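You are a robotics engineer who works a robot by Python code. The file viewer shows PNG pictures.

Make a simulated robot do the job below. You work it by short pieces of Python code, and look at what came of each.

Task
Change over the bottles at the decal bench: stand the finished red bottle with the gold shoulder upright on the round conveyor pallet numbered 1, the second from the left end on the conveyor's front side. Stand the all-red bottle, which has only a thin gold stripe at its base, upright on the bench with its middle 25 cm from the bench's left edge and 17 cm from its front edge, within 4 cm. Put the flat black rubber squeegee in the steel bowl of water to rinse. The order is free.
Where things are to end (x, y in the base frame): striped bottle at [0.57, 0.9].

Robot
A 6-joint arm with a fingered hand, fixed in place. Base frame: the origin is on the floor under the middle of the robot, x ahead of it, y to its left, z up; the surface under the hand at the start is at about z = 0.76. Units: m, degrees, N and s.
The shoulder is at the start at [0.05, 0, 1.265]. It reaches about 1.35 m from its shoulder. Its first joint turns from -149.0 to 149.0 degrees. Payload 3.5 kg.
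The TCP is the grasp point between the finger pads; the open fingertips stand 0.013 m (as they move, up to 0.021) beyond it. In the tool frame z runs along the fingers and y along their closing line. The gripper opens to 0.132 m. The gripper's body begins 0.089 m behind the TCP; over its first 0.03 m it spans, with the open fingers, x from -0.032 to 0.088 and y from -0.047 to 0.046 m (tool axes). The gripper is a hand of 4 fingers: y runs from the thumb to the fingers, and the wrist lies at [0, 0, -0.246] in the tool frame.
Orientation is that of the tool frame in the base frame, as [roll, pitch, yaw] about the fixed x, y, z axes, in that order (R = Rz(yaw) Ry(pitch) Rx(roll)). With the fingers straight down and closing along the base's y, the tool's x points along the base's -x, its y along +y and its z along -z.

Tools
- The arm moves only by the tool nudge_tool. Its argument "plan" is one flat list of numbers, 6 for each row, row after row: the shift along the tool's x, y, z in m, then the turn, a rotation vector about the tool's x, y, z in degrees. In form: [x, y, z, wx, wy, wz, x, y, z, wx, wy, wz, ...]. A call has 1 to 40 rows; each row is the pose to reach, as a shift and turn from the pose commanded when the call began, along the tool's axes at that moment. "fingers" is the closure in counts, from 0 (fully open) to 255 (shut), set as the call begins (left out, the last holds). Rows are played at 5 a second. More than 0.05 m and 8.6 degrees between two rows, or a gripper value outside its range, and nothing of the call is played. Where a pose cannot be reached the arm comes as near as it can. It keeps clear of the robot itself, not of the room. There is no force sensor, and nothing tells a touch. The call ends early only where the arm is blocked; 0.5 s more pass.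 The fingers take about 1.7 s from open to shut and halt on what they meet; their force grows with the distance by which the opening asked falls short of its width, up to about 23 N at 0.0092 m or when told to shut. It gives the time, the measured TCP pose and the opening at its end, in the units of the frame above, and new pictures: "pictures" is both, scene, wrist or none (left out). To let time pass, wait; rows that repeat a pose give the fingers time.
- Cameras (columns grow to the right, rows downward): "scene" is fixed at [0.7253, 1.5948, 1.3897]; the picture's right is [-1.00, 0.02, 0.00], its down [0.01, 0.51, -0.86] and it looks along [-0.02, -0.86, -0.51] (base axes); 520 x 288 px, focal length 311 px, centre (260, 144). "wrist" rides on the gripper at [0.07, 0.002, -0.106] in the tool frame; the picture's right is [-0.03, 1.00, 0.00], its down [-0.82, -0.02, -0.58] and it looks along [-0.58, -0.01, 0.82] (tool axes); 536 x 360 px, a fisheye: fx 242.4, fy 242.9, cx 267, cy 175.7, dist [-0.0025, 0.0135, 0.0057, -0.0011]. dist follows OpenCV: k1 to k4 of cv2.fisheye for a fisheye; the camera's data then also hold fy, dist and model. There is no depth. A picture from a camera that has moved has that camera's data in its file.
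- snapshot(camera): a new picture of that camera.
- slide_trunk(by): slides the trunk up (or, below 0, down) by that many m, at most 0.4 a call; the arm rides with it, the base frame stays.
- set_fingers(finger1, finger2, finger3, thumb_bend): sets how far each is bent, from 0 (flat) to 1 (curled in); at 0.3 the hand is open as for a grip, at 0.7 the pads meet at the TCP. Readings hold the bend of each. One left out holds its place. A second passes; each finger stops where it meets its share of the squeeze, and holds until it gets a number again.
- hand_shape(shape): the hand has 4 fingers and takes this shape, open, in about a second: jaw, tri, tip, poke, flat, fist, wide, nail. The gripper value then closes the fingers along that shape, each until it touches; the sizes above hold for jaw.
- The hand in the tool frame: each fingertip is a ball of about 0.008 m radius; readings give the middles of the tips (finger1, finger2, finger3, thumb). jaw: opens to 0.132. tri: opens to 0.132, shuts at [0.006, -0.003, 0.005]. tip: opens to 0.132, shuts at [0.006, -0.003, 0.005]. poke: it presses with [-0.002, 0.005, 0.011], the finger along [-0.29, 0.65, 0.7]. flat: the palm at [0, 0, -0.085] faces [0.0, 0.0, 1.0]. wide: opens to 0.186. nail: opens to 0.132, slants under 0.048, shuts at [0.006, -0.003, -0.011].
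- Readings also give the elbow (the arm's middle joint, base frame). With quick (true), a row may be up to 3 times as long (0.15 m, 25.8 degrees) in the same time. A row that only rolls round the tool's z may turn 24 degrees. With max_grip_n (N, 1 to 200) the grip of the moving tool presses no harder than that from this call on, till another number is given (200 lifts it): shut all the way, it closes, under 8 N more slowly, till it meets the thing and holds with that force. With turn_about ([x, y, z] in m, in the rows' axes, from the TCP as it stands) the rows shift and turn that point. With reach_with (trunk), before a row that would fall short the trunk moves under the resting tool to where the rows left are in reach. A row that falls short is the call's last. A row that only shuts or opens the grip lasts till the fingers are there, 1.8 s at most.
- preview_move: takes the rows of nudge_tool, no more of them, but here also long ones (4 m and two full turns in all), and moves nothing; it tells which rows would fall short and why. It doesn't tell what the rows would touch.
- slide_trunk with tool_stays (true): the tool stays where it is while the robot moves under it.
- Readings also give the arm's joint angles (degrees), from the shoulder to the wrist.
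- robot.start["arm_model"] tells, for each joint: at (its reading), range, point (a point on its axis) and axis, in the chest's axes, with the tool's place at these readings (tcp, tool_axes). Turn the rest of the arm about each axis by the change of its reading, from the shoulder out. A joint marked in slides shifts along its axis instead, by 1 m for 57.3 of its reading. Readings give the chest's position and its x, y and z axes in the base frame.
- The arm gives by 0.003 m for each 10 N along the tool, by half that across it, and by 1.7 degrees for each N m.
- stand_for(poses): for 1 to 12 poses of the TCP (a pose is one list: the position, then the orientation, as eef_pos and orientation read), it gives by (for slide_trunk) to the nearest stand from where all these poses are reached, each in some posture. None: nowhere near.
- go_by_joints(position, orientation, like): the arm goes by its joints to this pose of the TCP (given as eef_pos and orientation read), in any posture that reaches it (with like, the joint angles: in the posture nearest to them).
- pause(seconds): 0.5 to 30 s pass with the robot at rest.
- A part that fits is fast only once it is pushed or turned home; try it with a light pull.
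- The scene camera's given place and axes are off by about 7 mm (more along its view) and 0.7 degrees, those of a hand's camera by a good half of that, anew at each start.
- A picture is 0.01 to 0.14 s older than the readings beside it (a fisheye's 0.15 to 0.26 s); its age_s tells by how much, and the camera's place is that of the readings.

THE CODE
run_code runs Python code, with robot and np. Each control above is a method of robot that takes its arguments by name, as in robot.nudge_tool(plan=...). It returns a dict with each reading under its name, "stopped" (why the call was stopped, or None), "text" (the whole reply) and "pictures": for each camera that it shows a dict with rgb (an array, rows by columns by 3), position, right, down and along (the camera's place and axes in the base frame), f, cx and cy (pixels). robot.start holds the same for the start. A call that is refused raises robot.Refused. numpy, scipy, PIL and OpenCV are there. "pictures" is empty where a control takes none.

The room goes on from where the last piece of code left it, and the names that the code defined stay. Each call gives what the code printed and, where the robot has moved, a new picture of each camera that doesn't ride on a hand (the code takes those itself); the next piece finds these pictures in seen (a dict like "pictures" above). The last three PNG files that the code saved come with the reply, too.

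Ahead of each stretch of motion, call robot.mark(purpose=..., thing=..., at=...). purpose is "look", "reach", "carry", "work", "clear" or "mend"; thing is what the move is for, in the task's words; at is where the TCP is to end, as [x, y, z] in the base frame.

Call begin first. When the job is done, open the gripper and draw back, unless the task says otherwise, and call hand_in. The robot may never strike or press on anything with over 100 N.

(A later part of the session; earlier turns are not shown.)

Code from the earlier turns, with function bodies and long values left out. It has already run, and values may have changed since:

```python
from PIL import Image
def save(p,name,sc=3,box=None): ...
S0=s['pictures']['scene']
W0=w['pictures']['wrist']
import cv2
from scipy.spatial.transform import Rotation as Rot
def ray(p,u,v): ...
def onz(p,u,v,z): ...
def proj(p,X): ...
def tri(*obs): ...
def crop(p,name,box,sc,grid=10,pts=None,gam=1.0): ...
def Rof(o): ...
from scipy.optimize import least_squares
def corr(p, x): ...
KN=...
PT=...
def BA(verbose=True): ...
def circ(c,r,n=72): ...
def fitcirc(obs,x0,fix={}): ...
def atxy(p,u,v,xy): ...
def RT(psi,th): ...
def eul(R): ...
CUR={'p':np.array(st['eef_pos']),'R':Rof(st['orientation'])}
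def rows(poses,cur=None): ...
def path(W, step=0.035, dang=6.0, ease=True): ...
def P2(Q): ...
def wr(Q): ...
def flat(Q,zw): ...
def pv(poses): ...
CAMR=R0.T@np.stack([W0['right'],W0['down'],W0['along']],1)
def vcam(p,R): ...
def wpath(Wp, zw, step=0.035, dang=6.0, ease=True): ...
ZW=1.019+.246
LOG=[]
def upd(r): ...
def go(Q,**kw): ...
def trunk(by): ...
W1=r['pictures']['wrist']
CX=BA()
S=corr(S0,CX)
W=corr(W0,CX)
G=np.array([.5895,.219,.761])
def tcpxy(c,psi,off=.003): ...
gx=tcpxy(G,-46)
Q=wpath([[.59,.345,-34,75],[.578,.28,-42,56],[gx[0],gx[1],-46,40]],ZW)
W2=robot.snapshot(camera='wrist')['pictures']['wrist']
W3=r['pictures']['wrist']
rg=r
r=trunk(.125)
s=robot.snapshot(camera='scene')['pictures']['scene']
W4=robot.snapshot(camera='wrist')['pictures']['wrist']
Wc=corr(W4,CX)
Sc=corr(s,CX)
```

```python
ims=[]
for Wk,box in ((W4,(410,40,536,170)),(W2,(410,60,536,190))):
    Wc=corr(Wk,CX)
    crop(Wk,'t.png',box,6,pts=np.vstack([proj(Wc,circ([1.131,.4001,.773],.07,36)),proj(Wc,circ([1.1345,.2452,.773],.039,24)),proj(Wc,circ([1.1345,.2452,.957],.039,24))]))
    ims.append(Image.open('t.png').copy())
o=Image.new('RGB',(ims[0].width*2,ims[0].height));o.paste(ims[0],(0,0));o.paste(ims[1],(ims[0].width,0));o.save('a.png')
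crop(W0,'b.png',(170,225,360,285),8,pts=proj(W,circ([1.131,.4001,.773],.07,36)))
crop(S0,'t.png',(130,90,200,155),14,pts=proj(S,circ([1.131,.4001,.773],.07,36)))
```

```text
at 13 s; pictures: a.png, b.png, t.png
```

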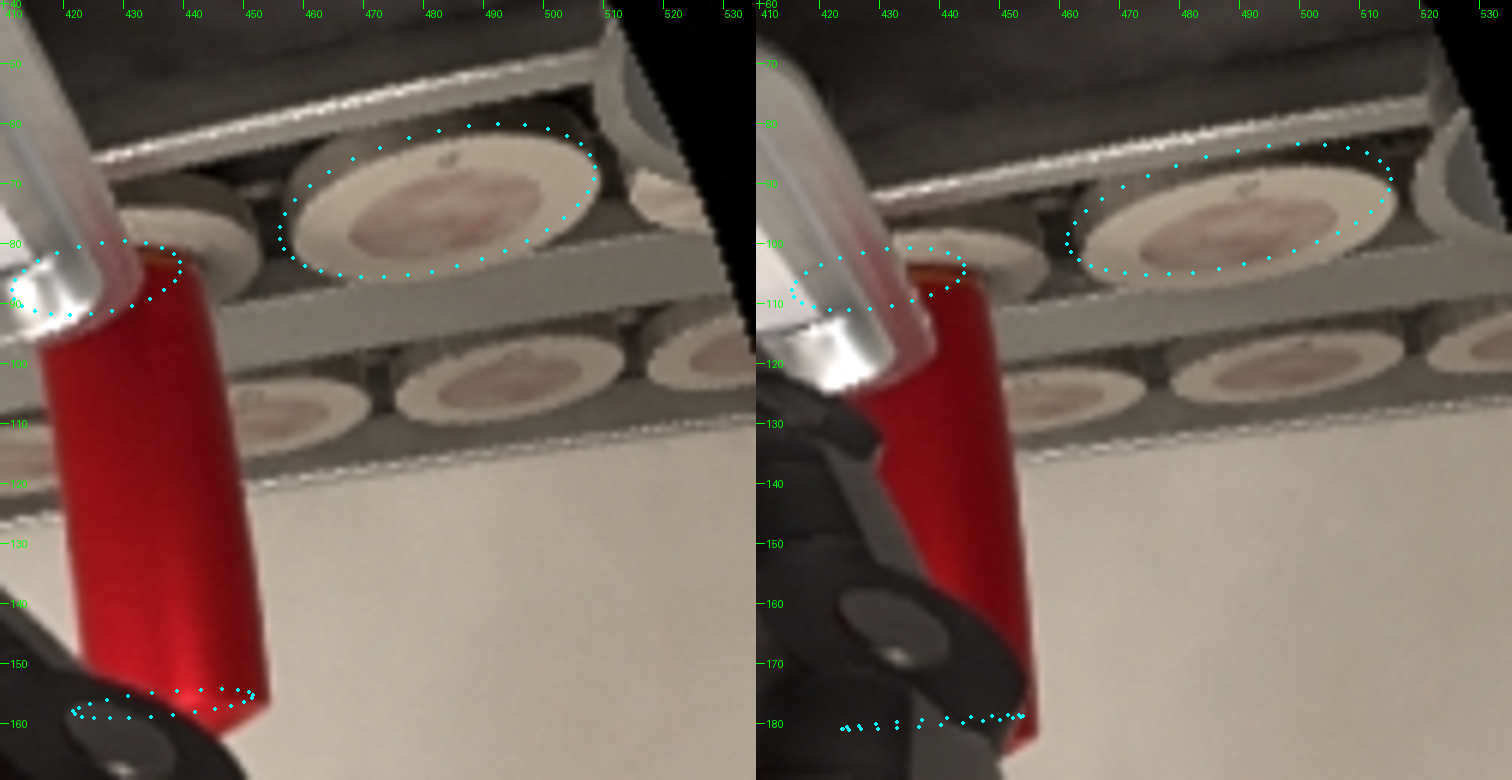

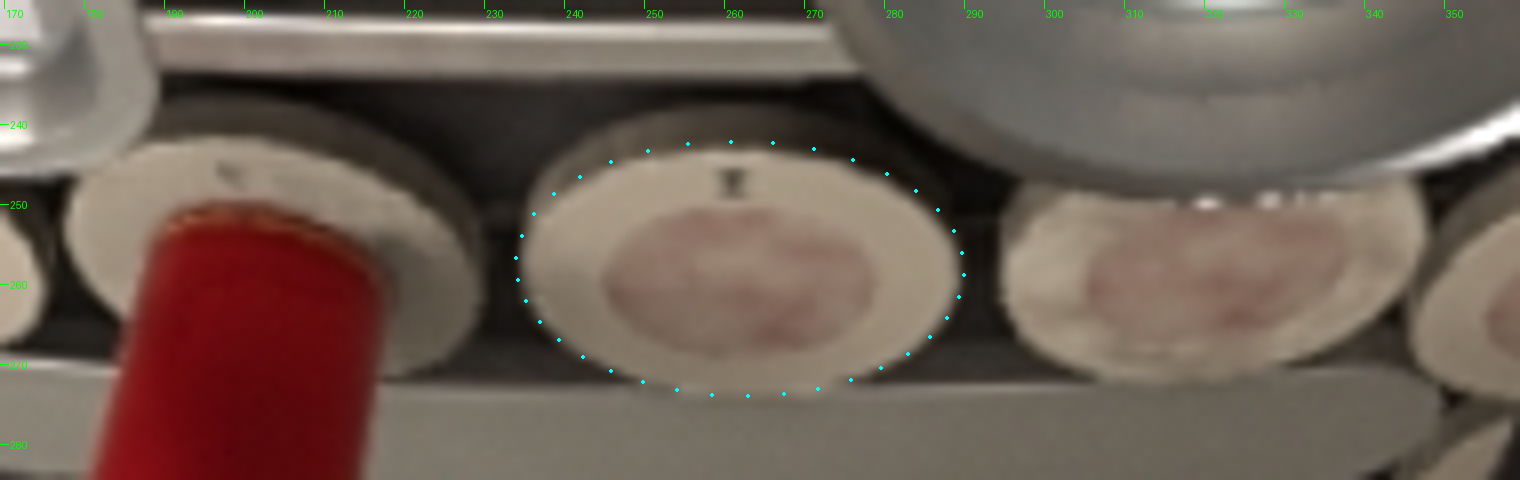

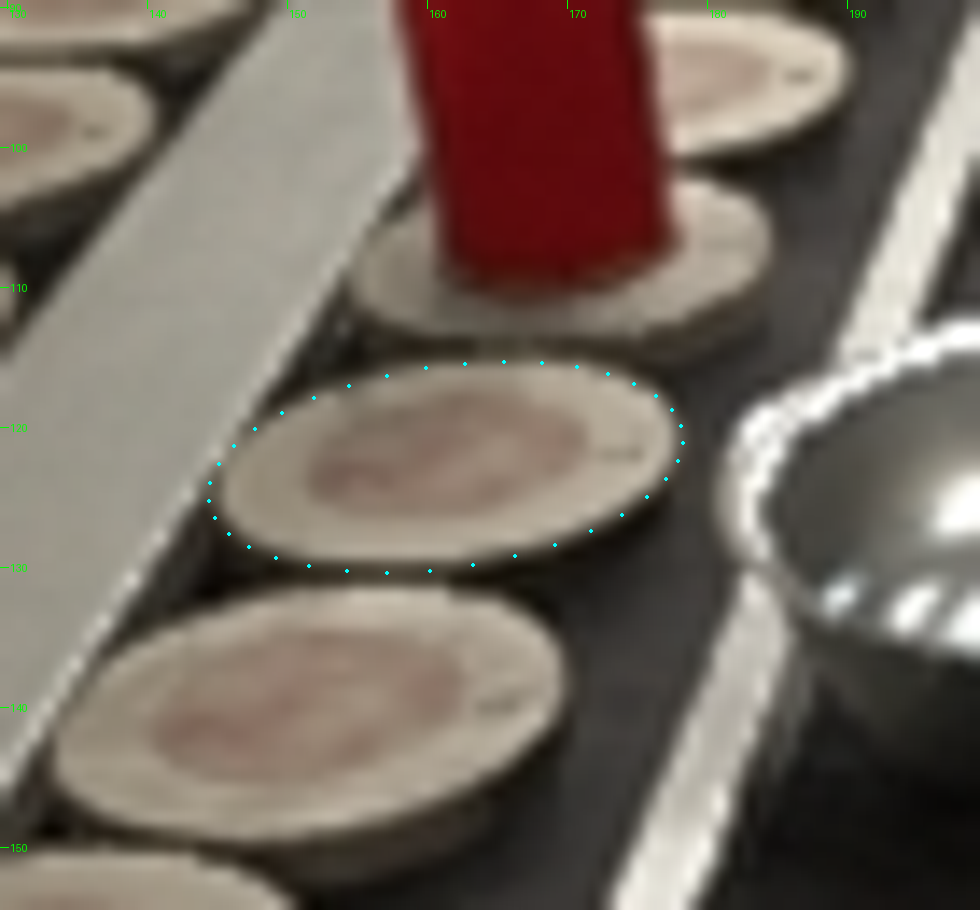

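```python
PT['p2'][0][0]=(S0,161.4,122.0)
PT['p2'][0].extend([(W4,483.7,75.3),(W2,494.5,98)]);PT['p2l'][0].extend([(W4,484.3,66),(W2,491.5,90.7)])
def BA2(verbose=True):
    names=list(PT);imgs=[]
    for n in names:
        for p,u,v in PT[n][0]:
            if p.get('model') and not any(p is i for i in imgs):imgs.append(p)
    ni=len(imgs);o0=12+6*ni
    x0=np.concatenate([np.zeros(o0)]+[tri(*PT[n][0])[0] for n in names])
    sig=np.array([.008]*3+[.005,.005,.008]+[.005]*3+[.003,.003,.004]+([.002]*3+[.0005]*3)*ni)
    def res(x):
        r=[x[:o0]/sig];C={}
        def c(p):
            if id(p) not in C:
                y=x[:12].copy()
                for k,i in enumerate(imgs):
                    if i is p:y[6:]+=x[12+6*k:18+6*k]
                C[id(p)]=corr(p,y)
            return C[id(p)]
        for p,X,uv,s in KN:r.append((proj(c(p),X)[0]-uv)/s)
        for i,n in enumerate(names):
            X=x[o0+3*i:o0+3+3*i]
            for p,u,v in PT[n][0]:r.append((proj(c(p),X)[0]-(u,v))/(.6 if p.get('model') else .5))
            if PT[n][1] is not None:r.append([(X[2]-PT[n][1])/.004])
        return np.concatenate(r)
    o=least_squares(res,x0,x_scale=.01)
    cov=np.linalg.inv(o.jac.T@o.jac);sd=np.sqrt(np.diag(cov))
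    if verbose:
        print('cam',o.x[:12],'cost',o.cost,'max',np.abs(res(o.x)).max())
        for i,n in enumerate(names):print(n,o.x[o0+3*i:o0+3+3*i],sd[o0+3*i:o0+3+3*i])
    return o.x[:12]
# hand seen in the scene picture: bottle neck top before and after the lift
PT['neck']=([(S0,286,55.5),(W2,265,247.5)],None)
CX=BA2()
S=corr(S0,CX)
print(atxy(S,161.3,55.3,(1.132,.247)),atxy(S,286,55.5,G[:2]),atxy(S,287.8,26.8,G[:2]))
```

```text
cam [-0.009  -0.0044 -0.0011 -0.0015  0.0028  0.0097 -0.0023 -0.0007 -0.0048
  0.0019  0.0041  0.0029] cost 20.322520558683987 max 3.4228318636163144
p2 [1.1262 0.404  0.7783] [0.0034 0.0023 0.0026]
p2l [1.0759 0.4003 0.7777] [0.0031 0.0022 0.0025]
p1 [1.1292 0.551  0.7745] [0.0033 0.0026 0.0029]
blue [0.6733 0.1915 0.7625] [0.0015 0.0026 0.0026]
dia [0.5764 0.6099 0.7644] [0.0017 0.0018 0.0021]
pinkc [0.6494 0.5735 0.764 ] [0.0016 0.0017 0.0021]
sqA [0.4744 0.1781 0.7621] [0.0019 0.003  0.003 ]
sqB [0.5246 0.1897 0.7646] [0.0017 0.0029 0.0029]
neck [0.5924 0.2164 1.0046] [0.0023 0.0027 0.0012]
[1.1292 0.2461 1.0175] [0.5921 0.2187 1.0062] [0.5897 0.219  1.1263]
at 13 s; pictures: none, as the robot has not moved
```

```python
a=np.asarray(S0['rgb']).astype(np.float32).mean(2);b=np.asarray(s['rgb']).astype(np.float32).mean(2)
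for box in ((105,112,180,180),(150,60,190,112),(260,110,340,160),(180,108,240,150)):
    A=a[box[1]:box[3],box[0]:box[2]];B=b[box[1]:box[3],box[0]:box[2]]
    w_=np.eye(2,3,dtype=np.float32);cc,w_=cv2.findTransformECC(A,B,w_,cv2.MOTION_TRANSLATION);print(box,cc,w_[:,2])
for Wk,rr in ((W2,LOG[2]),(W4,LOG[-1]),(W1,LOG[0])):
    R_=Rof(rr['orientation']);print(R_.T@(Wk['position']-np.array(rr['eef_pos'])),Rot.from_matrix(CAMR.T@R_.T@np.stack([Wk['right'],Wk['down'],Wk['along']],1)).as_rotvec(degrees=True))
```

```text
(105, 112, 180, 180) 0.9998461672655279 [0.0242 0.0031]
(150, 60, 190, 112) 0.9992387261029726 [-0.0482  0.0271]
(260, 110, 340, 160) 0.9805911070755076 [-0.0022  0.1214]
(180, 108, 240, 150) 0.9999224536026335 [ 0.0084 -0.0022]
[ 0.0688  0.0025 -0.1054] [-0.0456 -0.2419  0.1875]
[ 0.0692  0.0033 -0.1055] [ 0.0052 -0.1189  0.1457]
[ 0.0706  0.0021 -0.1055] [0.0101 0.0037 0.107 ]
at 13 s; pictures: none, as the robot has not moved
```

```python
def zw():return CUR['p'][2]-.246*CUR['R'][2,2]
t1=tcpxy([1.128,.402],-3)
Q=wpath([[gx[0],gx[1],-46,40],[.72,.325,-32,40],[.93,.395,-14,40],[t1[0],t1[1],-3,40]],zw(),step=.04)
print(len(Q),pv(P2(Q)),wr(Q)[[0,5,10,-1]])
r=go(Q,pictures='both');print(r['fingertips'])
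W5=r['pictures']['wrist'];S5=r['pictures']['scene']
Wc=corr(W5,CX);Sc=corr(S5,CX)
crop(W5,'w.png',(0,0,536,360),2,grid=50,pts=np.vstack([proj(Wc,circ([1.128,.402,.776],.068)),proj(Wc,circ([1.132,.247,.96],.039))]))
crop(S5,'a.png',(110,10,240,150),7,gam=.8,pts=np.vstack([proj(Sc,circ([1.128,.402,z],.039,24)) for z in (.776,.885,1.069)]))
```

```text
17 every row is in reach [[ 0.5535 41.3732  1.173  86.9135]
 [ 0.6886 38.8108  1.173  73.1904]
 [ 0.828  32.0921  1.173  57.7082]
 [ 0.9779 24.9199  1.173  47.3997]]
{'stopped': None, 't': 17.3, 'eef_pos': [1.1262, 0.4031, 1.0156], 'orientation': [-179.5, 49.9, 177.1], 'grip_width': 0.0682, 'bend': [0.48, 0.49, 0.5, 0.49], 'joint angles': [-25.0, 0.0, 13.8, 14.8, -29.5, -47.7, -50.3], 'chest position': [0.0008, -0.0, 1.1746]}
err [0.0012 0.0009 0.0007]
[[0.0179, 0.044, 0.0052], [-0.0184, 0.0418, 0.0049], [-0.0181, -0.0412, 0.0053], [0.0191, -0.0416, 0.005]]
at 17 s; pictures: scene, w.png, a.png
```

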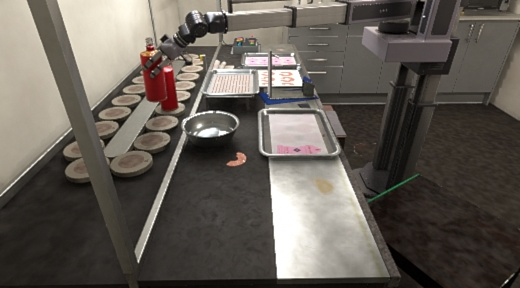

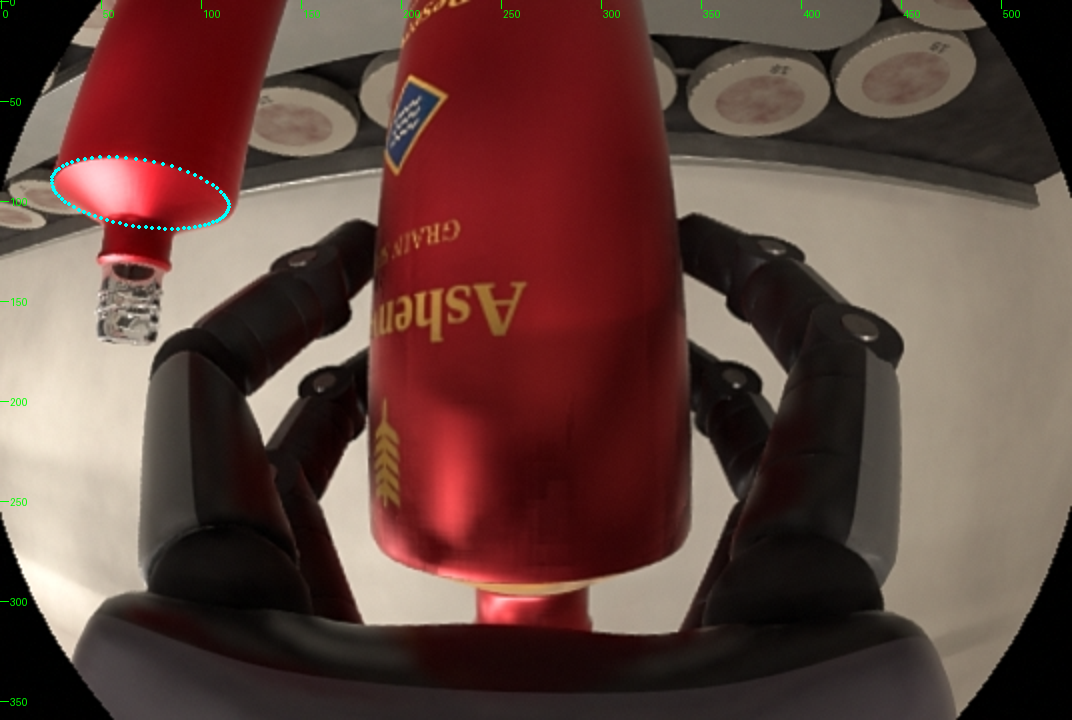

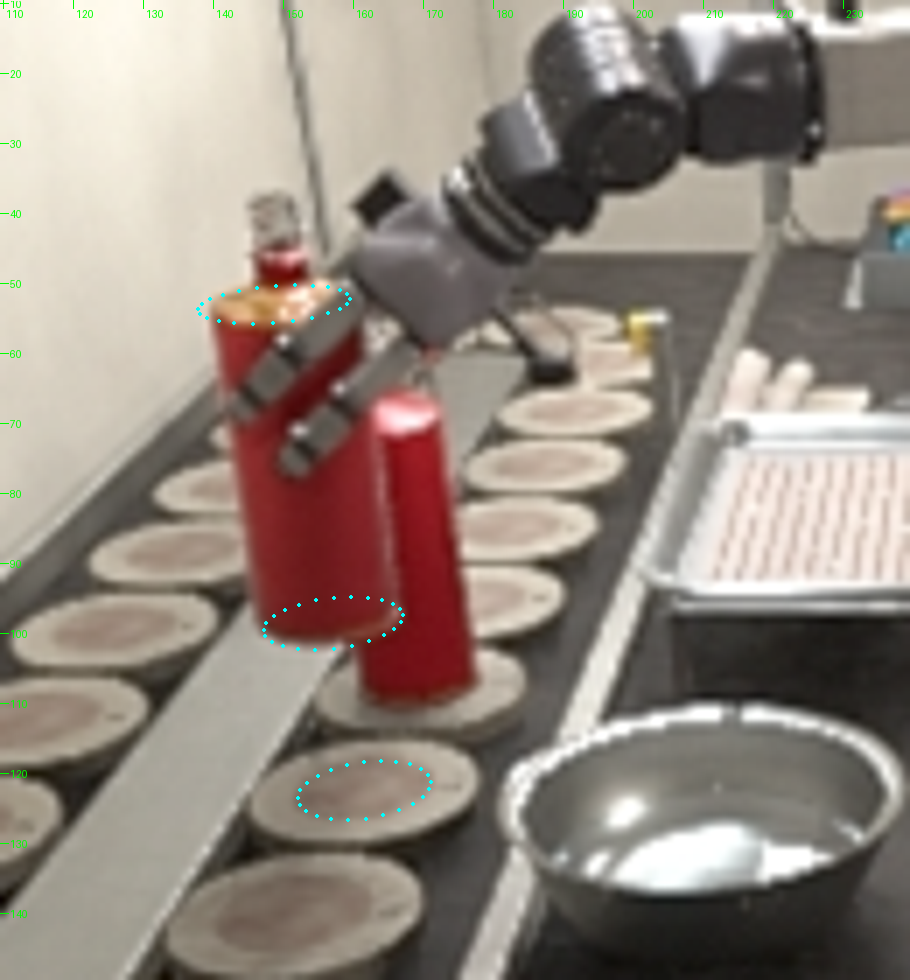

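```python
def edges(p,vs,uc=265):
    a=np.asarray(p['rgb']).astype(float);red=(a[...,0]-1.35*np.maximum(a[...,1],a[...,2]))
    out=[]
    for v in vs:
        m=red[v]>6
        l=uc
        while m[l-4:l].any():l-=1
        r_=uc
        while m[r_+1:r_+5].any():r_+=1
        out.append((v,l-.5,r_+.5))
    return out
def axisfit(p,rd,E,r0=.039):
    Wc=corr(p,CX);tcp=np.array(rd['eef_pos']);D=[]
    for v,l,r_ in E:
        for u in (l,r_):
            if u is not None:D.append(ray(Wc,u,v))
    def res(x):
        c=np.array([x[0],x[1],tcp[2]]);ax=np.array([x[2],x[3],1]);ax/=np.linalg.norm(ax)
        return [abs((c-o)@np.cross(d,ax))/np.linalg.norm(np.cross(d,ax))-r0 for o,d in D]
    o=least_squares(res,[tcp[0],tcp[1],0,0],loss='soft_l1',f_scale=.0005,x_scale=.01)
    return o.x[:2]-tcp[:2],np.degrees(o.x[2:]),np.round(np.array(res(o.x))*1000,1)
vs=[20,35,55,90,100,160,200,225,245]
for p,rd in ((W3,rg),(W4,LOG[-2]),(W5,LOG[-1])):
    E=edges(p,vs);print(E);print(axisfit(p,rd,E))
o=Image.new('RGB',(1440,1400))
for i,p in enumerate((W3,W5)):
    crop(p,'t.png',(175,0,355,350),4,grid=20);o.paste(Image.open('t.png'),(720*i,0))
o.save('t.png')
```

```text
[(20, 200.5, 324.5), (35, 199.5, 327.5), (55, 218.5, 331.5), (90, 191.5, 336.5), (100, 190.5, 337.5), (160, 186.5, 341.5), (200, 185.5, 343.5), (225, 187.5, 342.5), (245, 188.5, 341.5)]
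(array([ 0.0019, -0.0002]), array([-0.7863,  0.3484]), array([  0.3,  -0.7,  -0.5,  -0.4, -12.7,   0.2,   0.2,   0.5,   0.3,
         0.4,   0.4,   0.1,   0.5,   0.3,  -0.3,  -0.2,  -0.5,  -0.6]))
[(20, 200.5, 323.5), (35, 198.5, 325.5), (55, 216.5, 329.5), (90, 191.5, 334.5), (100, 190.5, 336.5), (160, 186.5, 340.5), (200, 182.5, 343.5), (225, 195.5, 342.5), (245, 194.5, 341.5)]
(array([ 0.0036, -0.0009]), array([-0.195 ,  0.8173]), array([ -0.1,  -0.1,  -0.2,  -0.5, -11.9,   0. ,   0.4,   0.1,   0.5,
         0.6,   1. ,  -0. ,   2.8,   0.5,  -3.2,  -0.2,  -2.3,  -0.7]))
[(20, 201.5, 323.5), (35, 198.5, 326.5), (55, 216.5, 330.5), (90, 190.5, 334.5), (100, 189.5, 336.5), (160, 187.5, 341.5), (200, 181.5, 345.5), (225, 184.5, 344.5), (245, 194.5, 343.5)]
(array([-0.0003,  0.0011]), array([-3.2048,  0.5116]), array([ -0.1,  -0.2,   0.2,  -0.1, -11.8,   0.3,   0.4,  -0.2,   0.4,
         0.2,  -0.8,  -0.2,   1.6,   0.8,   0.2,   0. ,  -4.4,  -0.5]))
at 17 s; pictures: t.png
```

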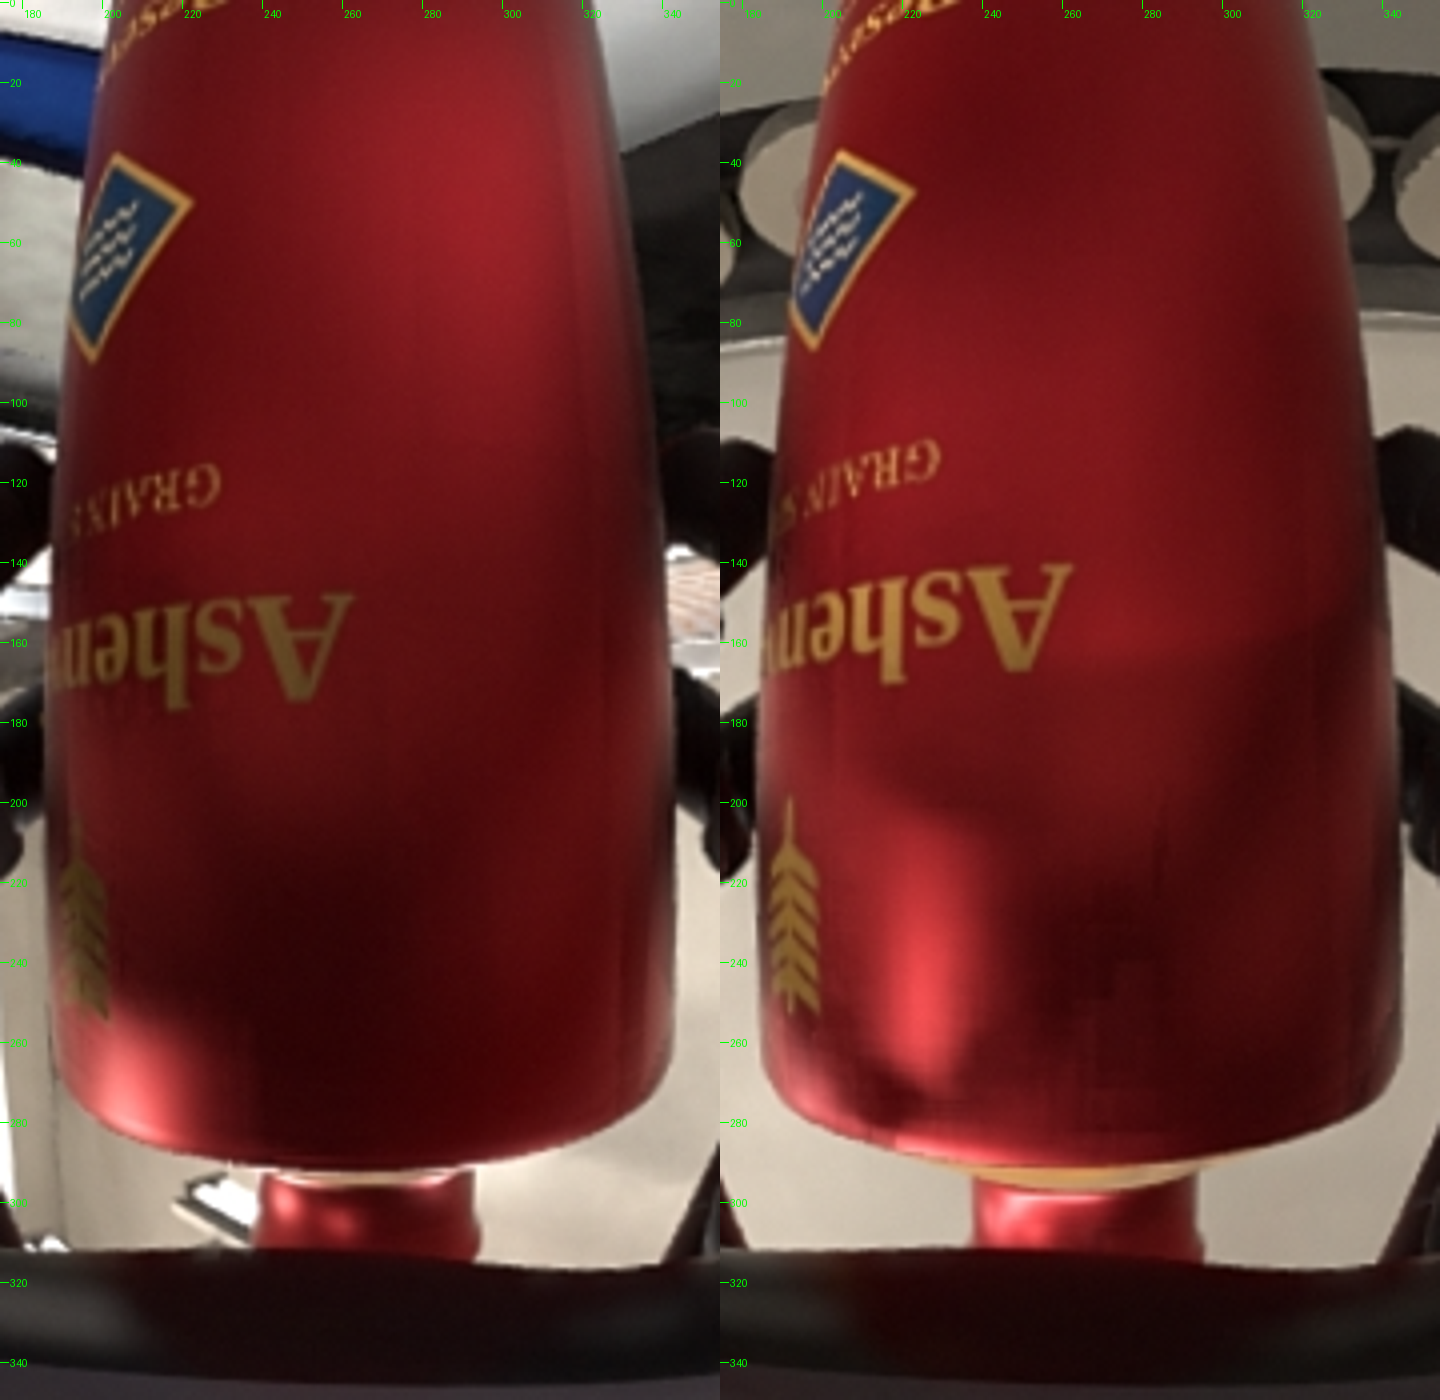

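```python
Q=flat([[1.126,.402,0,-3,41.4],[1.127,.402,0,-3,42.7]],zw())
r=go(Q)
r=trunk(.9055-CUR['p'][2]);print(r['fingertips']);r6=r
S6=robot.snapshot(camera='scene')['pictures']['scene'];W6=robot.snapshot(camera='wrist')['pictures']['wrist']
print(axisfit(W6,r,edges(W6,vs)))
Wc=corr(W6,CX);Sc=corr(S6,CX)
crop(W6,'w.png',(0,0,536,360),2,grid=50,pts=np.vstack([proj(Wc,circ([1.128,.402,.776],.068)),proj(Wc,circ([1.132,.247,.96],.039))]))
crop(S6,'a.png',(125,45,215,145),10,gam=.8,pts=np.vstack([proj(Sc,circ([1.128,.402,z],.039,24)) for z in (.776,.96)]))
```

```text
{'stopped': None, 't': 18.1, 'eef_pos': [1.1262, 0.4024, 1.007], 'orientation': [-179.8, 47.4, 177.3], 'grip_width': 0.0682, 'bend': [0.48, 0.49, 0.5, 0.49], 'joint angles': [-24.7, 0.0, 14.0, 15.0, -26.7, -49.3, -52.5], 'chest position': [0.0008, -0.0, 1.1746]}
err [-0.0008  0.0004  0.0008]
{'stopped': None, 't': 19.8, 'eef_pos': [1.1248, 0.4026, 0.9064], 'orientation': [-179.9, 47.5, 177.2], 'grip_width': 0.0682, 'bend': [0.48, 0.49, 0.5, 0.49], 'joint angles': [-24.7, 0.0, 14.0, 15.0, -26.7, -49.3, -52.5], 'chest position': [-0.0006, 0.0004, 1.0734]}
err [-0.0022  0.0006  0.0009]
[[0.0179, 0.044, 0.0052], [-0.0184, 0.0418, 0.0049], [-0.0181, -0.0412, 0.0053], [0.0191, -0.0416, 0.005]]
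(array([ 0.0012, -0.0005]), array([-0.0027, -0.136 ]), array([ -0.3,  -0.1,   0.5,   0.1, -12.4,  -0.1,   0.3,   0. ,   0.3,
        -0.1,  -0.4,  -0.2,   1.5,   0.4,   0.1,   0.1,  -4.4,  -0.3]))
at 20 s; pictures: scene, w.png, a.png
```

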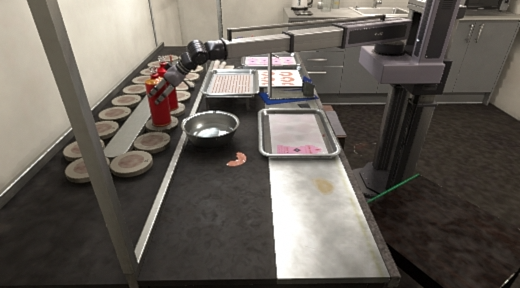

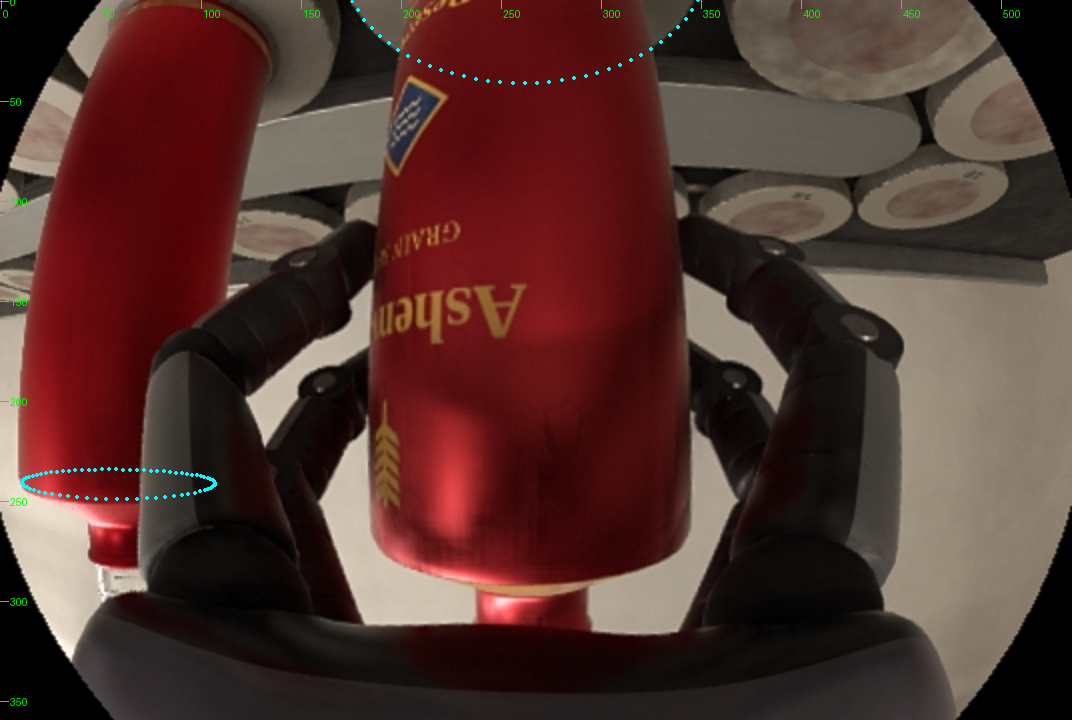

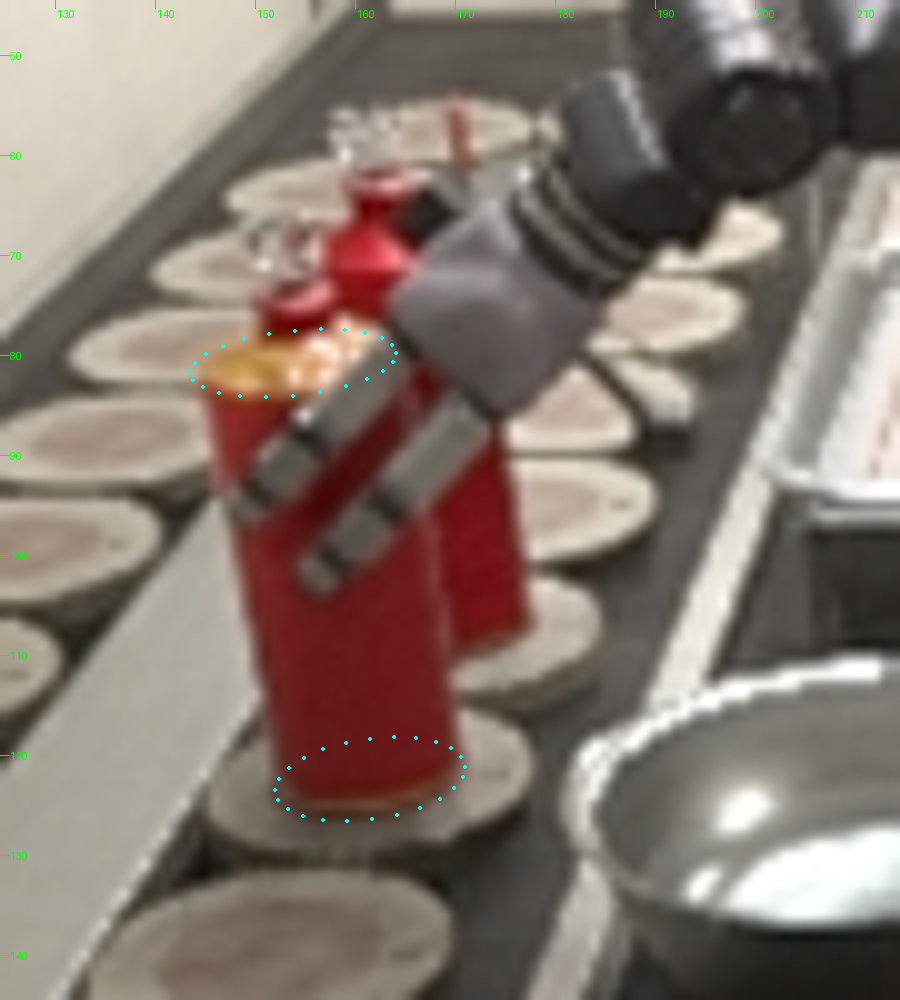

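```python
crop(W6,'w.png',(20,0,420,90),4,grid=20,gam=.55,pts=np.vstack([proj(Wc,circ([1.128,.402,.776],.068)),proj(Wc,circ([1.128,.552,.776],.068)),proj(Wc,circ([1.128,.252,.776],.068))]))
def shift(pa,pb,box):
    A=np.asarray(pa['rgb'])[box[1]:box[3],box[0]:box[2],1].astype(np.float32);B=np.asarray(pb['rgb'])[box[1]:box[3],box[0]:box[2],1].astype(np.float32)
    w_=np.eye(2,3,dtype=np.float32);cc,w_=cv2.findTransformECC(A,B,w_,cv2.MOTION_TRANSLATION);return round(cc,3),w_[:,2]
for box in ((200,135,270,178),(196,30,230,90)):print(shift(W5,W6,box))
crop(W5,'a.png',(10,60,130,190),8,pts=proj(corr(W5,CX),circ([1.132,.247,.96],.039,36)))
crop(W6,'b.png',(0,210,110,310),8,pts=proj(Wc,circ([1.132,.247,.96],.039,36)))
```

```text
(0.995, array([0.0858, 0.886 ], dtype=float32))
(0.943, array([0.2398, 0.2938], dtype=float32))
at 20 s; pictures: w.png, a.png, b.png
```

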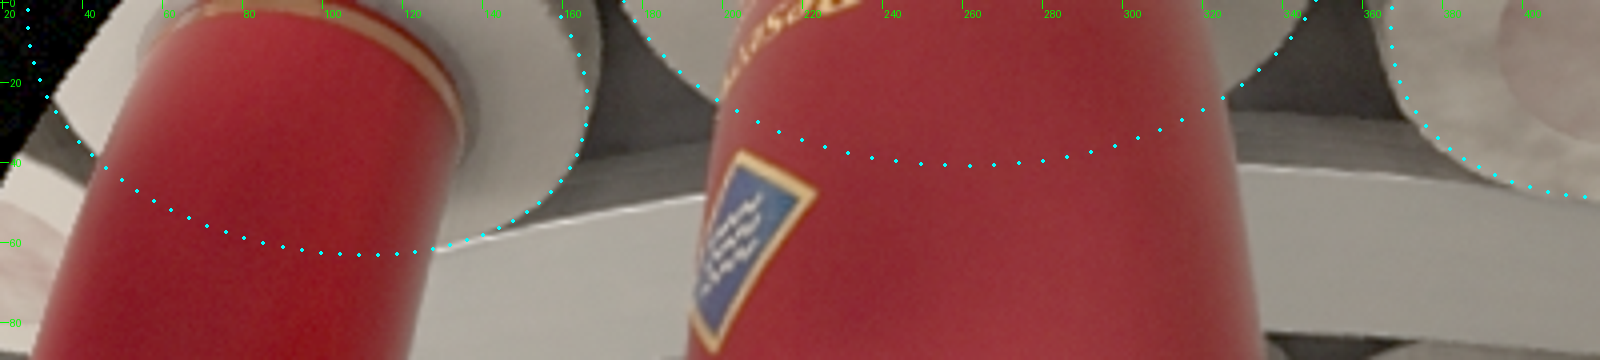

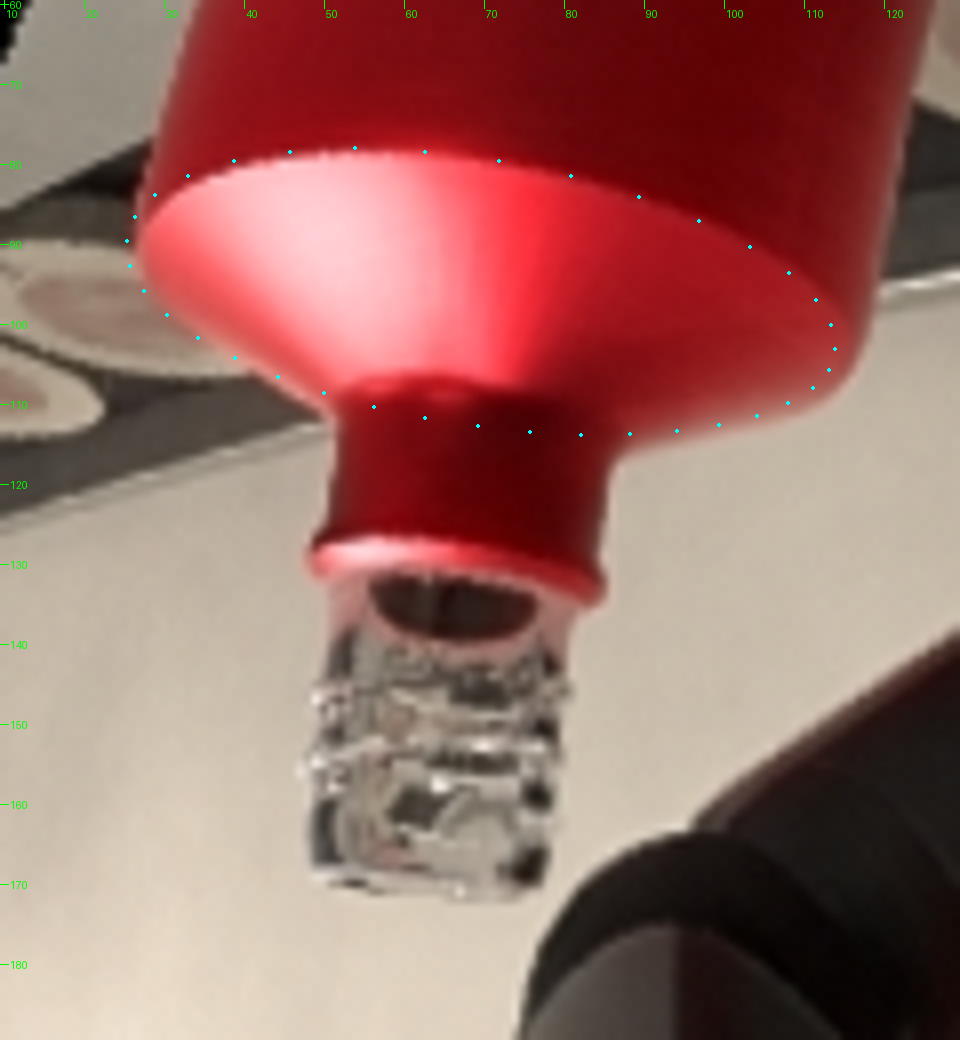

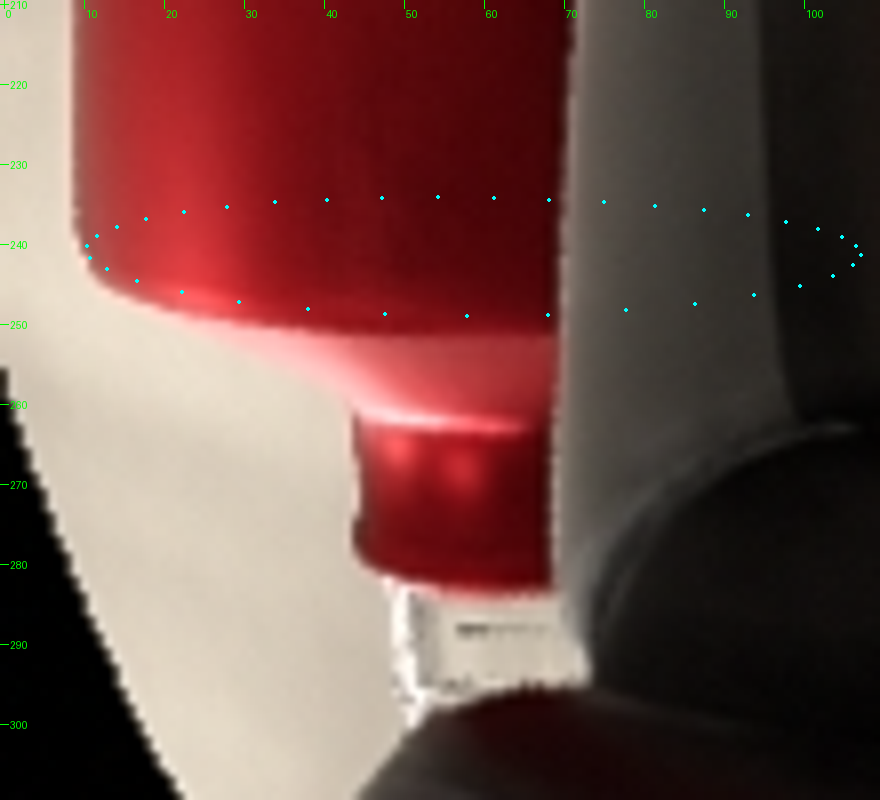

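```python
def handpts():
    P=[]
    for sx in (-.018,.018):
        for sy in (-1,1):
            for a,b in (((.04,-.085),(.071,-.04)),((.071,-.04),(.074,.005))):
                for t in np.linspace(0,1,5):P.append([sx,sy*(a[0]+t*(b[0]-a[0])),a[1]+t*(b[1]-a[1])])
    return np.array(P)
HP=handpts()
def clear(Q,c):return np.array([(np.linalg.norm((p+HP@R.T)[:,:2]-c[:2],axis=1)-.039-.011).min() for p,R in P2(Q)]).round(3)
B=np.array([1.1315,.2485,.776]);TH=42.7
bx=tcpxy(B,-12,.004)
Q=wpath([[1.127,.402,-3,TH],[1.07,.404,-4,TH],[1.035,.38,-6,TH],[1.025,.33,-8,TH],[1.035,.285,-11,TH],[1.07,.261,-12,TH],[bx[0],bx[1],-12,TH]],zw(),step=.026)
print(Q[:,:2].T,clear(Q,np.array([1.127,.402])),clear(Q,B),wr(Q)[:,1].round(1),pv(P2(Q)))
# height of the arm's tube where it passes the jig post
crop(S6,'a.png',(215,20,320,70),12,gam=.8,pts=proj(Sc,[[.05+r_*np.cos(np.radians(24.7)),r_*np.sin(np.radians(24.7))+.035,1.0734+dz] for r_ in (.5,.56,.62,.68,.74) for dz in (-.06,-.04,0,.04)]))
```

```text
[[1.116  1.0951 1.0705 1.0482 1.0333 1.0271 1.025  1.0287 1.0379 1.0576
  1.0805 1.1044 1.1202 1.1276]
 [0.4029 0.4038 0.404  0.3948 0.3758 0.352  0.3275 0.3033 0.2807 0.2663
  0.2576 0.2515 0.2496 0.2493]] [0.021 0.026 0.033 0.036 0.033 0.028 0.026 0.026 0.029 0.027 0.027 0.028
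 0.028 0.027] [0.03  0.034 0.045 0.053 0.054 0.052 0.051 0.052 0.052 0.044 0.031 0.022
 0.02  0.016] [25.  25.6 26.4 26.6 26.2 25.1 23.9 22.6 21.3 20.1 19.1 18.2 17.8 17.7] every row is in reach
at 20 s; pictures: scene, a.png
```

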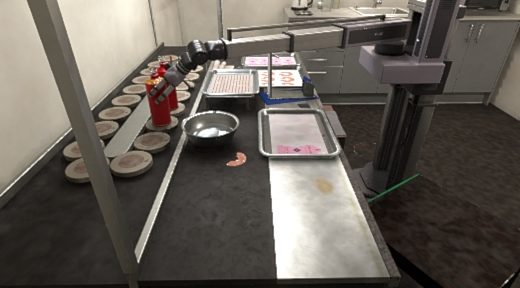

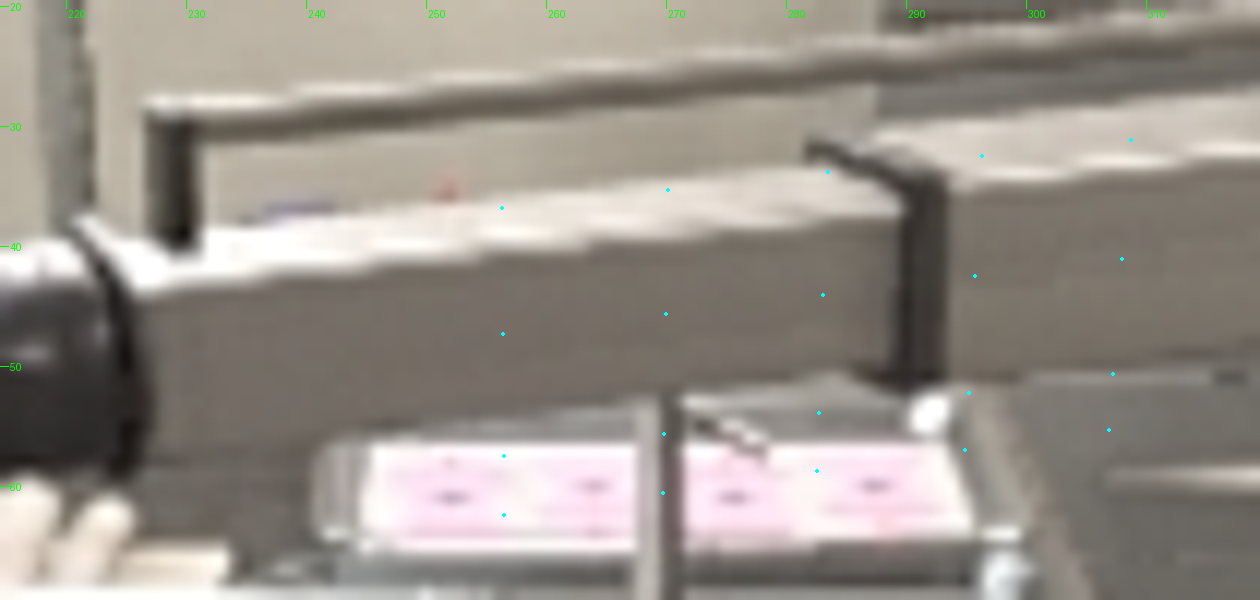

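```python
robot.mark(purpose='clear',thing='red bottle with the gold shoulder',at=[1.035,.38,.9055])
r=robot.nudge_tool(plan=[0,0,0,0,0,0],fingers=0);upd(r)
assert r['grip_width']>.125
robot.mark(purpose='reach',thing='all-red striped bottle',at=[float(bx[0]),float(bx[1]),.9055])
r=go(Q,pictures='both');r7=r
W7=r['pictures']['wrist'];S7=r['pictures']['scene']
print(axisfit(W7,r,edges(W7,vs)))
Wc=corr(W7,CX);Sc=corr(S7,CX)
crop(W7,'w.png',(0,0,536,360),2,grid=50,pts=np.vstack([proj(Wc,circ([1.128,.402,.776],.068)),proj(Wc,circ([1.127,.402,.96],.039)),proj(Wc,circ([B[0],B[1],.961],.039))]))
crop(S7,'a.png',(125,45,215,145),10,gam=.8)
```

```text
{'stopped': None, 't': 21.6, 'eef_pos': [1.1271, 0.4015, 0.9056], 'orientation': [-179.9, 47.3, 177.3], 'grip_width': 0.1314, 'bend': [0.3, 0.3, 0.3, 0.3], 'joint angles': [-24.7, 0.0, 14.0, 15.0, -26.6, -49.3, -52.5], 'chest position': [0.0004, -0.0004, 1.072]}
{'stopped': None, 't': 24.8, 'eef_pos': [1.1261, 0.249, 0.9059], 'orientation': [-179.9, 47.3, 168.1], 'grip_width': 0.1314, 'bend': [0.3, 0.3, 0.3, 0.3], 'joint angles': [-17.7, 0.0, 12.8, 13.7, -28.3, -50.2, -50.0], 'chest position': [0.0004, -0.0004, 1.072]}
err [-0.0015 -0.0003  0.0004]
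(array([0.0029, 0.003 ]), array([ 0.2987, -0.2536]), array([-0. , -0. , -0.2,  0.2, -0.1, -0.5, -0.1,  0.1,  1. ,  0.1, -0. ,
       -0. ,  0. ,  0.1,  0.1, -0.1, -0.2, -0. ]))
at 25 s; pictures: scene, w.png, a.png
```

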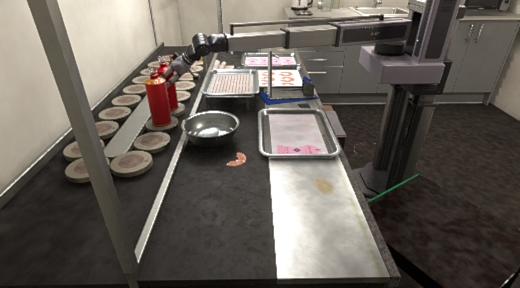

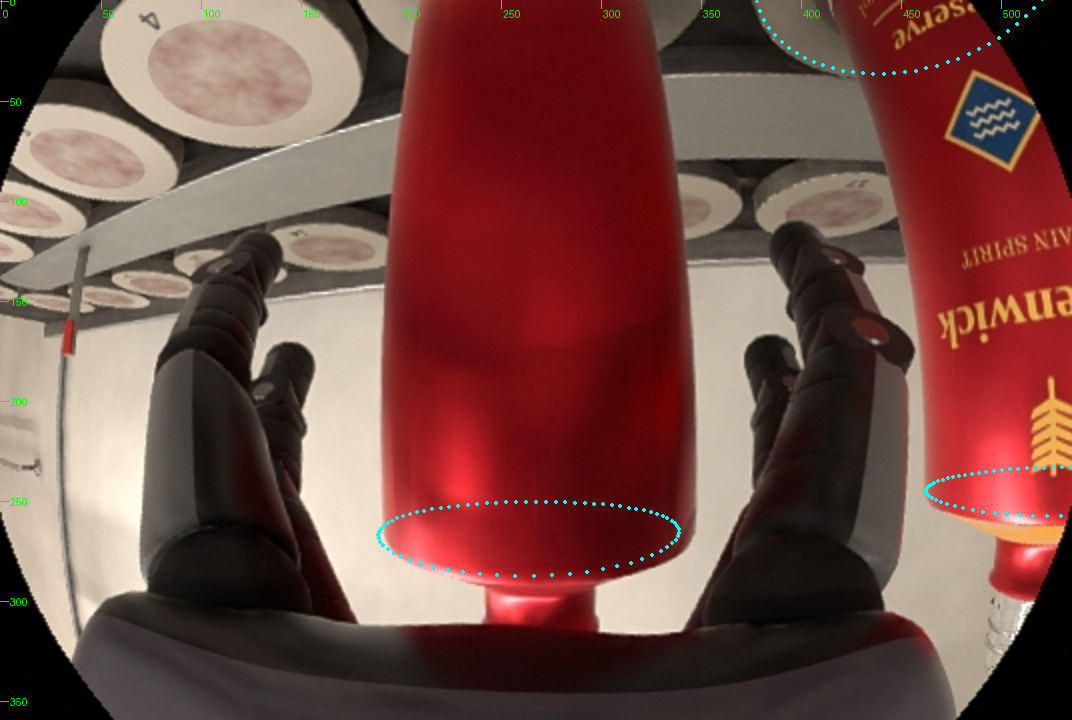

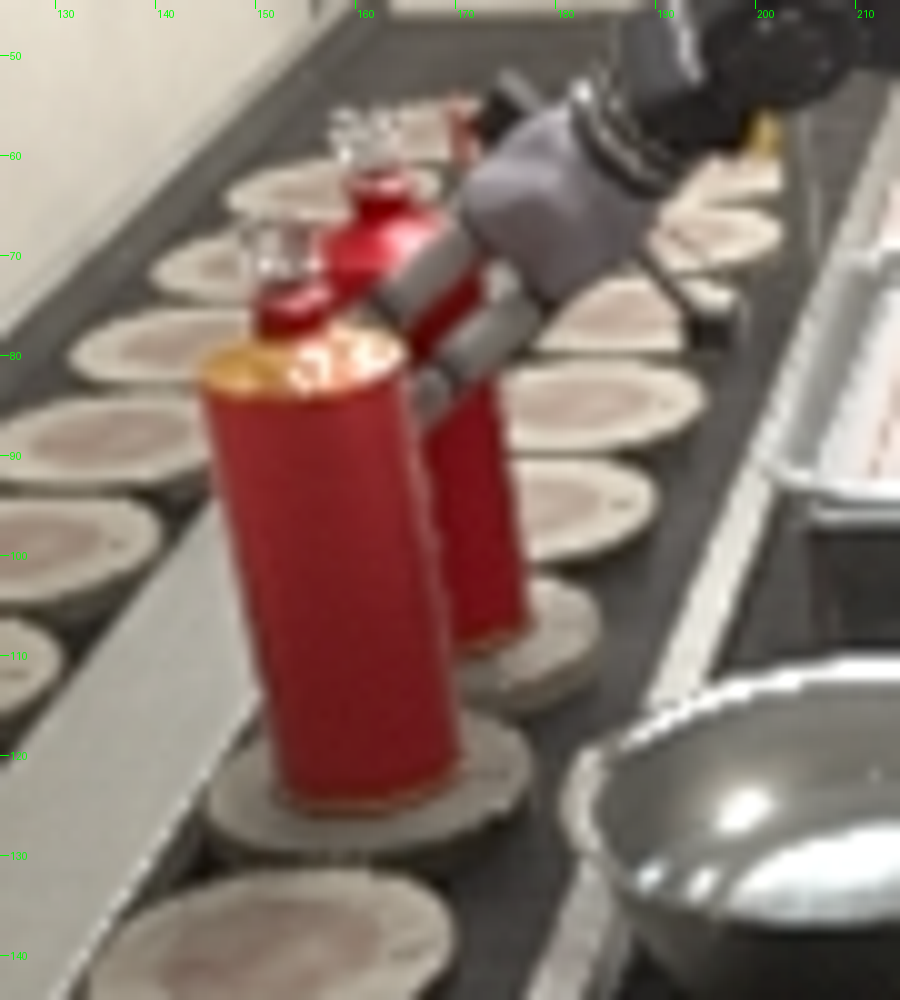

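```python
pp=CUR['p']+np.array([.0005,.0025,0]);RR=CUR['R']
r=go([(pp,RR)]*8,fingers=255,pictures='wrist');print(r['fingertips']);r8=r;W8=r['pictures']['wrist']
print(axisfit(W8,r,edges(W8,vs)))
assert .06<r['grip_width']<.08
robot.mark(purpose='carry',thing='all-red striped bottle',at=[.57,.90,.891])
r=trunk(.11);print(r['fingertips']);r9=r
S9=robot.snapshot(camera='scene')['pictures']['scene'];W9=robot.snapshot(camera='wrist')['pictures']['wrist']
print(axisfit(W9,r,edges(W9,vs)))
crop(W9,'w.png',(0,0,536,360),2,grid=50)
crop(S9,'a.png',(125,15,235,145),7,gam=.8)
```

```text
{'stopped': None, 't': 26.9, 'eef_pos': [1.1284, 0.2516, 0.9054], 'orientation': [-179.9, 47.3, 168.1], 'grip_width': 0.0785, 'bend': [0.47, 0.48, 0.48, 0.45], 'joint angles': [-17.8, 0.0, 12.9, 13.8, -28.3, -50.3, -49.9], 'chest position': [0.0004, -0.0004, 1.072]}
err [ 0.0003 -0.0002 -0.0001]
[[0.0179, 0.0451, 0.0053], [-0.0176, 0.0452, 0.0049], [-0.0184, -0.0444, 0.0053], [0.0182, -0.0491, 0.0053]]
(array([-0.0003,  0.001 ]), array([ 0.579 , -0.2778]), array([-0.3, -0.2,  0.5,  0.1, -0. ,  0.1, -0.2, -0.2,  0.3,  0.3, -0.4,
       -0.1,  3.4,  0.1, -0.3, -0.1, -0. , -0. ]))
{'stopped': None, 't': 28.8, 'eef_pos': [1.1282, 0.2522, 1.0154], 'orientation': [-179.9, 47.3, 168.1], 'grip_width': 0.0685, 'bend': [0.49, 0.5, 0.5, 0.49], 'joint angles': [-17.8, 0.0, 12.9, 13.8, -28.3, -50.3, -49.9], 'chest position': [-0.0006, 0.0002, 1.1833]}
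err [ 0.0001  0.0004 -0.0001]
[[0.0184, 0.0426, 0.0056], [-0.0177, 0.0421, 0.0049], [-0.0176, -0.0421, 0.0048], [0.019, -0.0433, 0.0054]]
(array([-0.0012, -0.0009]), array([-3.0627,  0.4818]), array([-0.5, -0.2,  0.1, -0.1,  0.9,  0.2,  0.2,  0.1, -0.5, -0.1, -0.4,
       -0.1,  5.1,  0.7, -0.1, -0.2, -0.1, -0.3]))
at 29 s; pictures: scene, w.png, a.png
```

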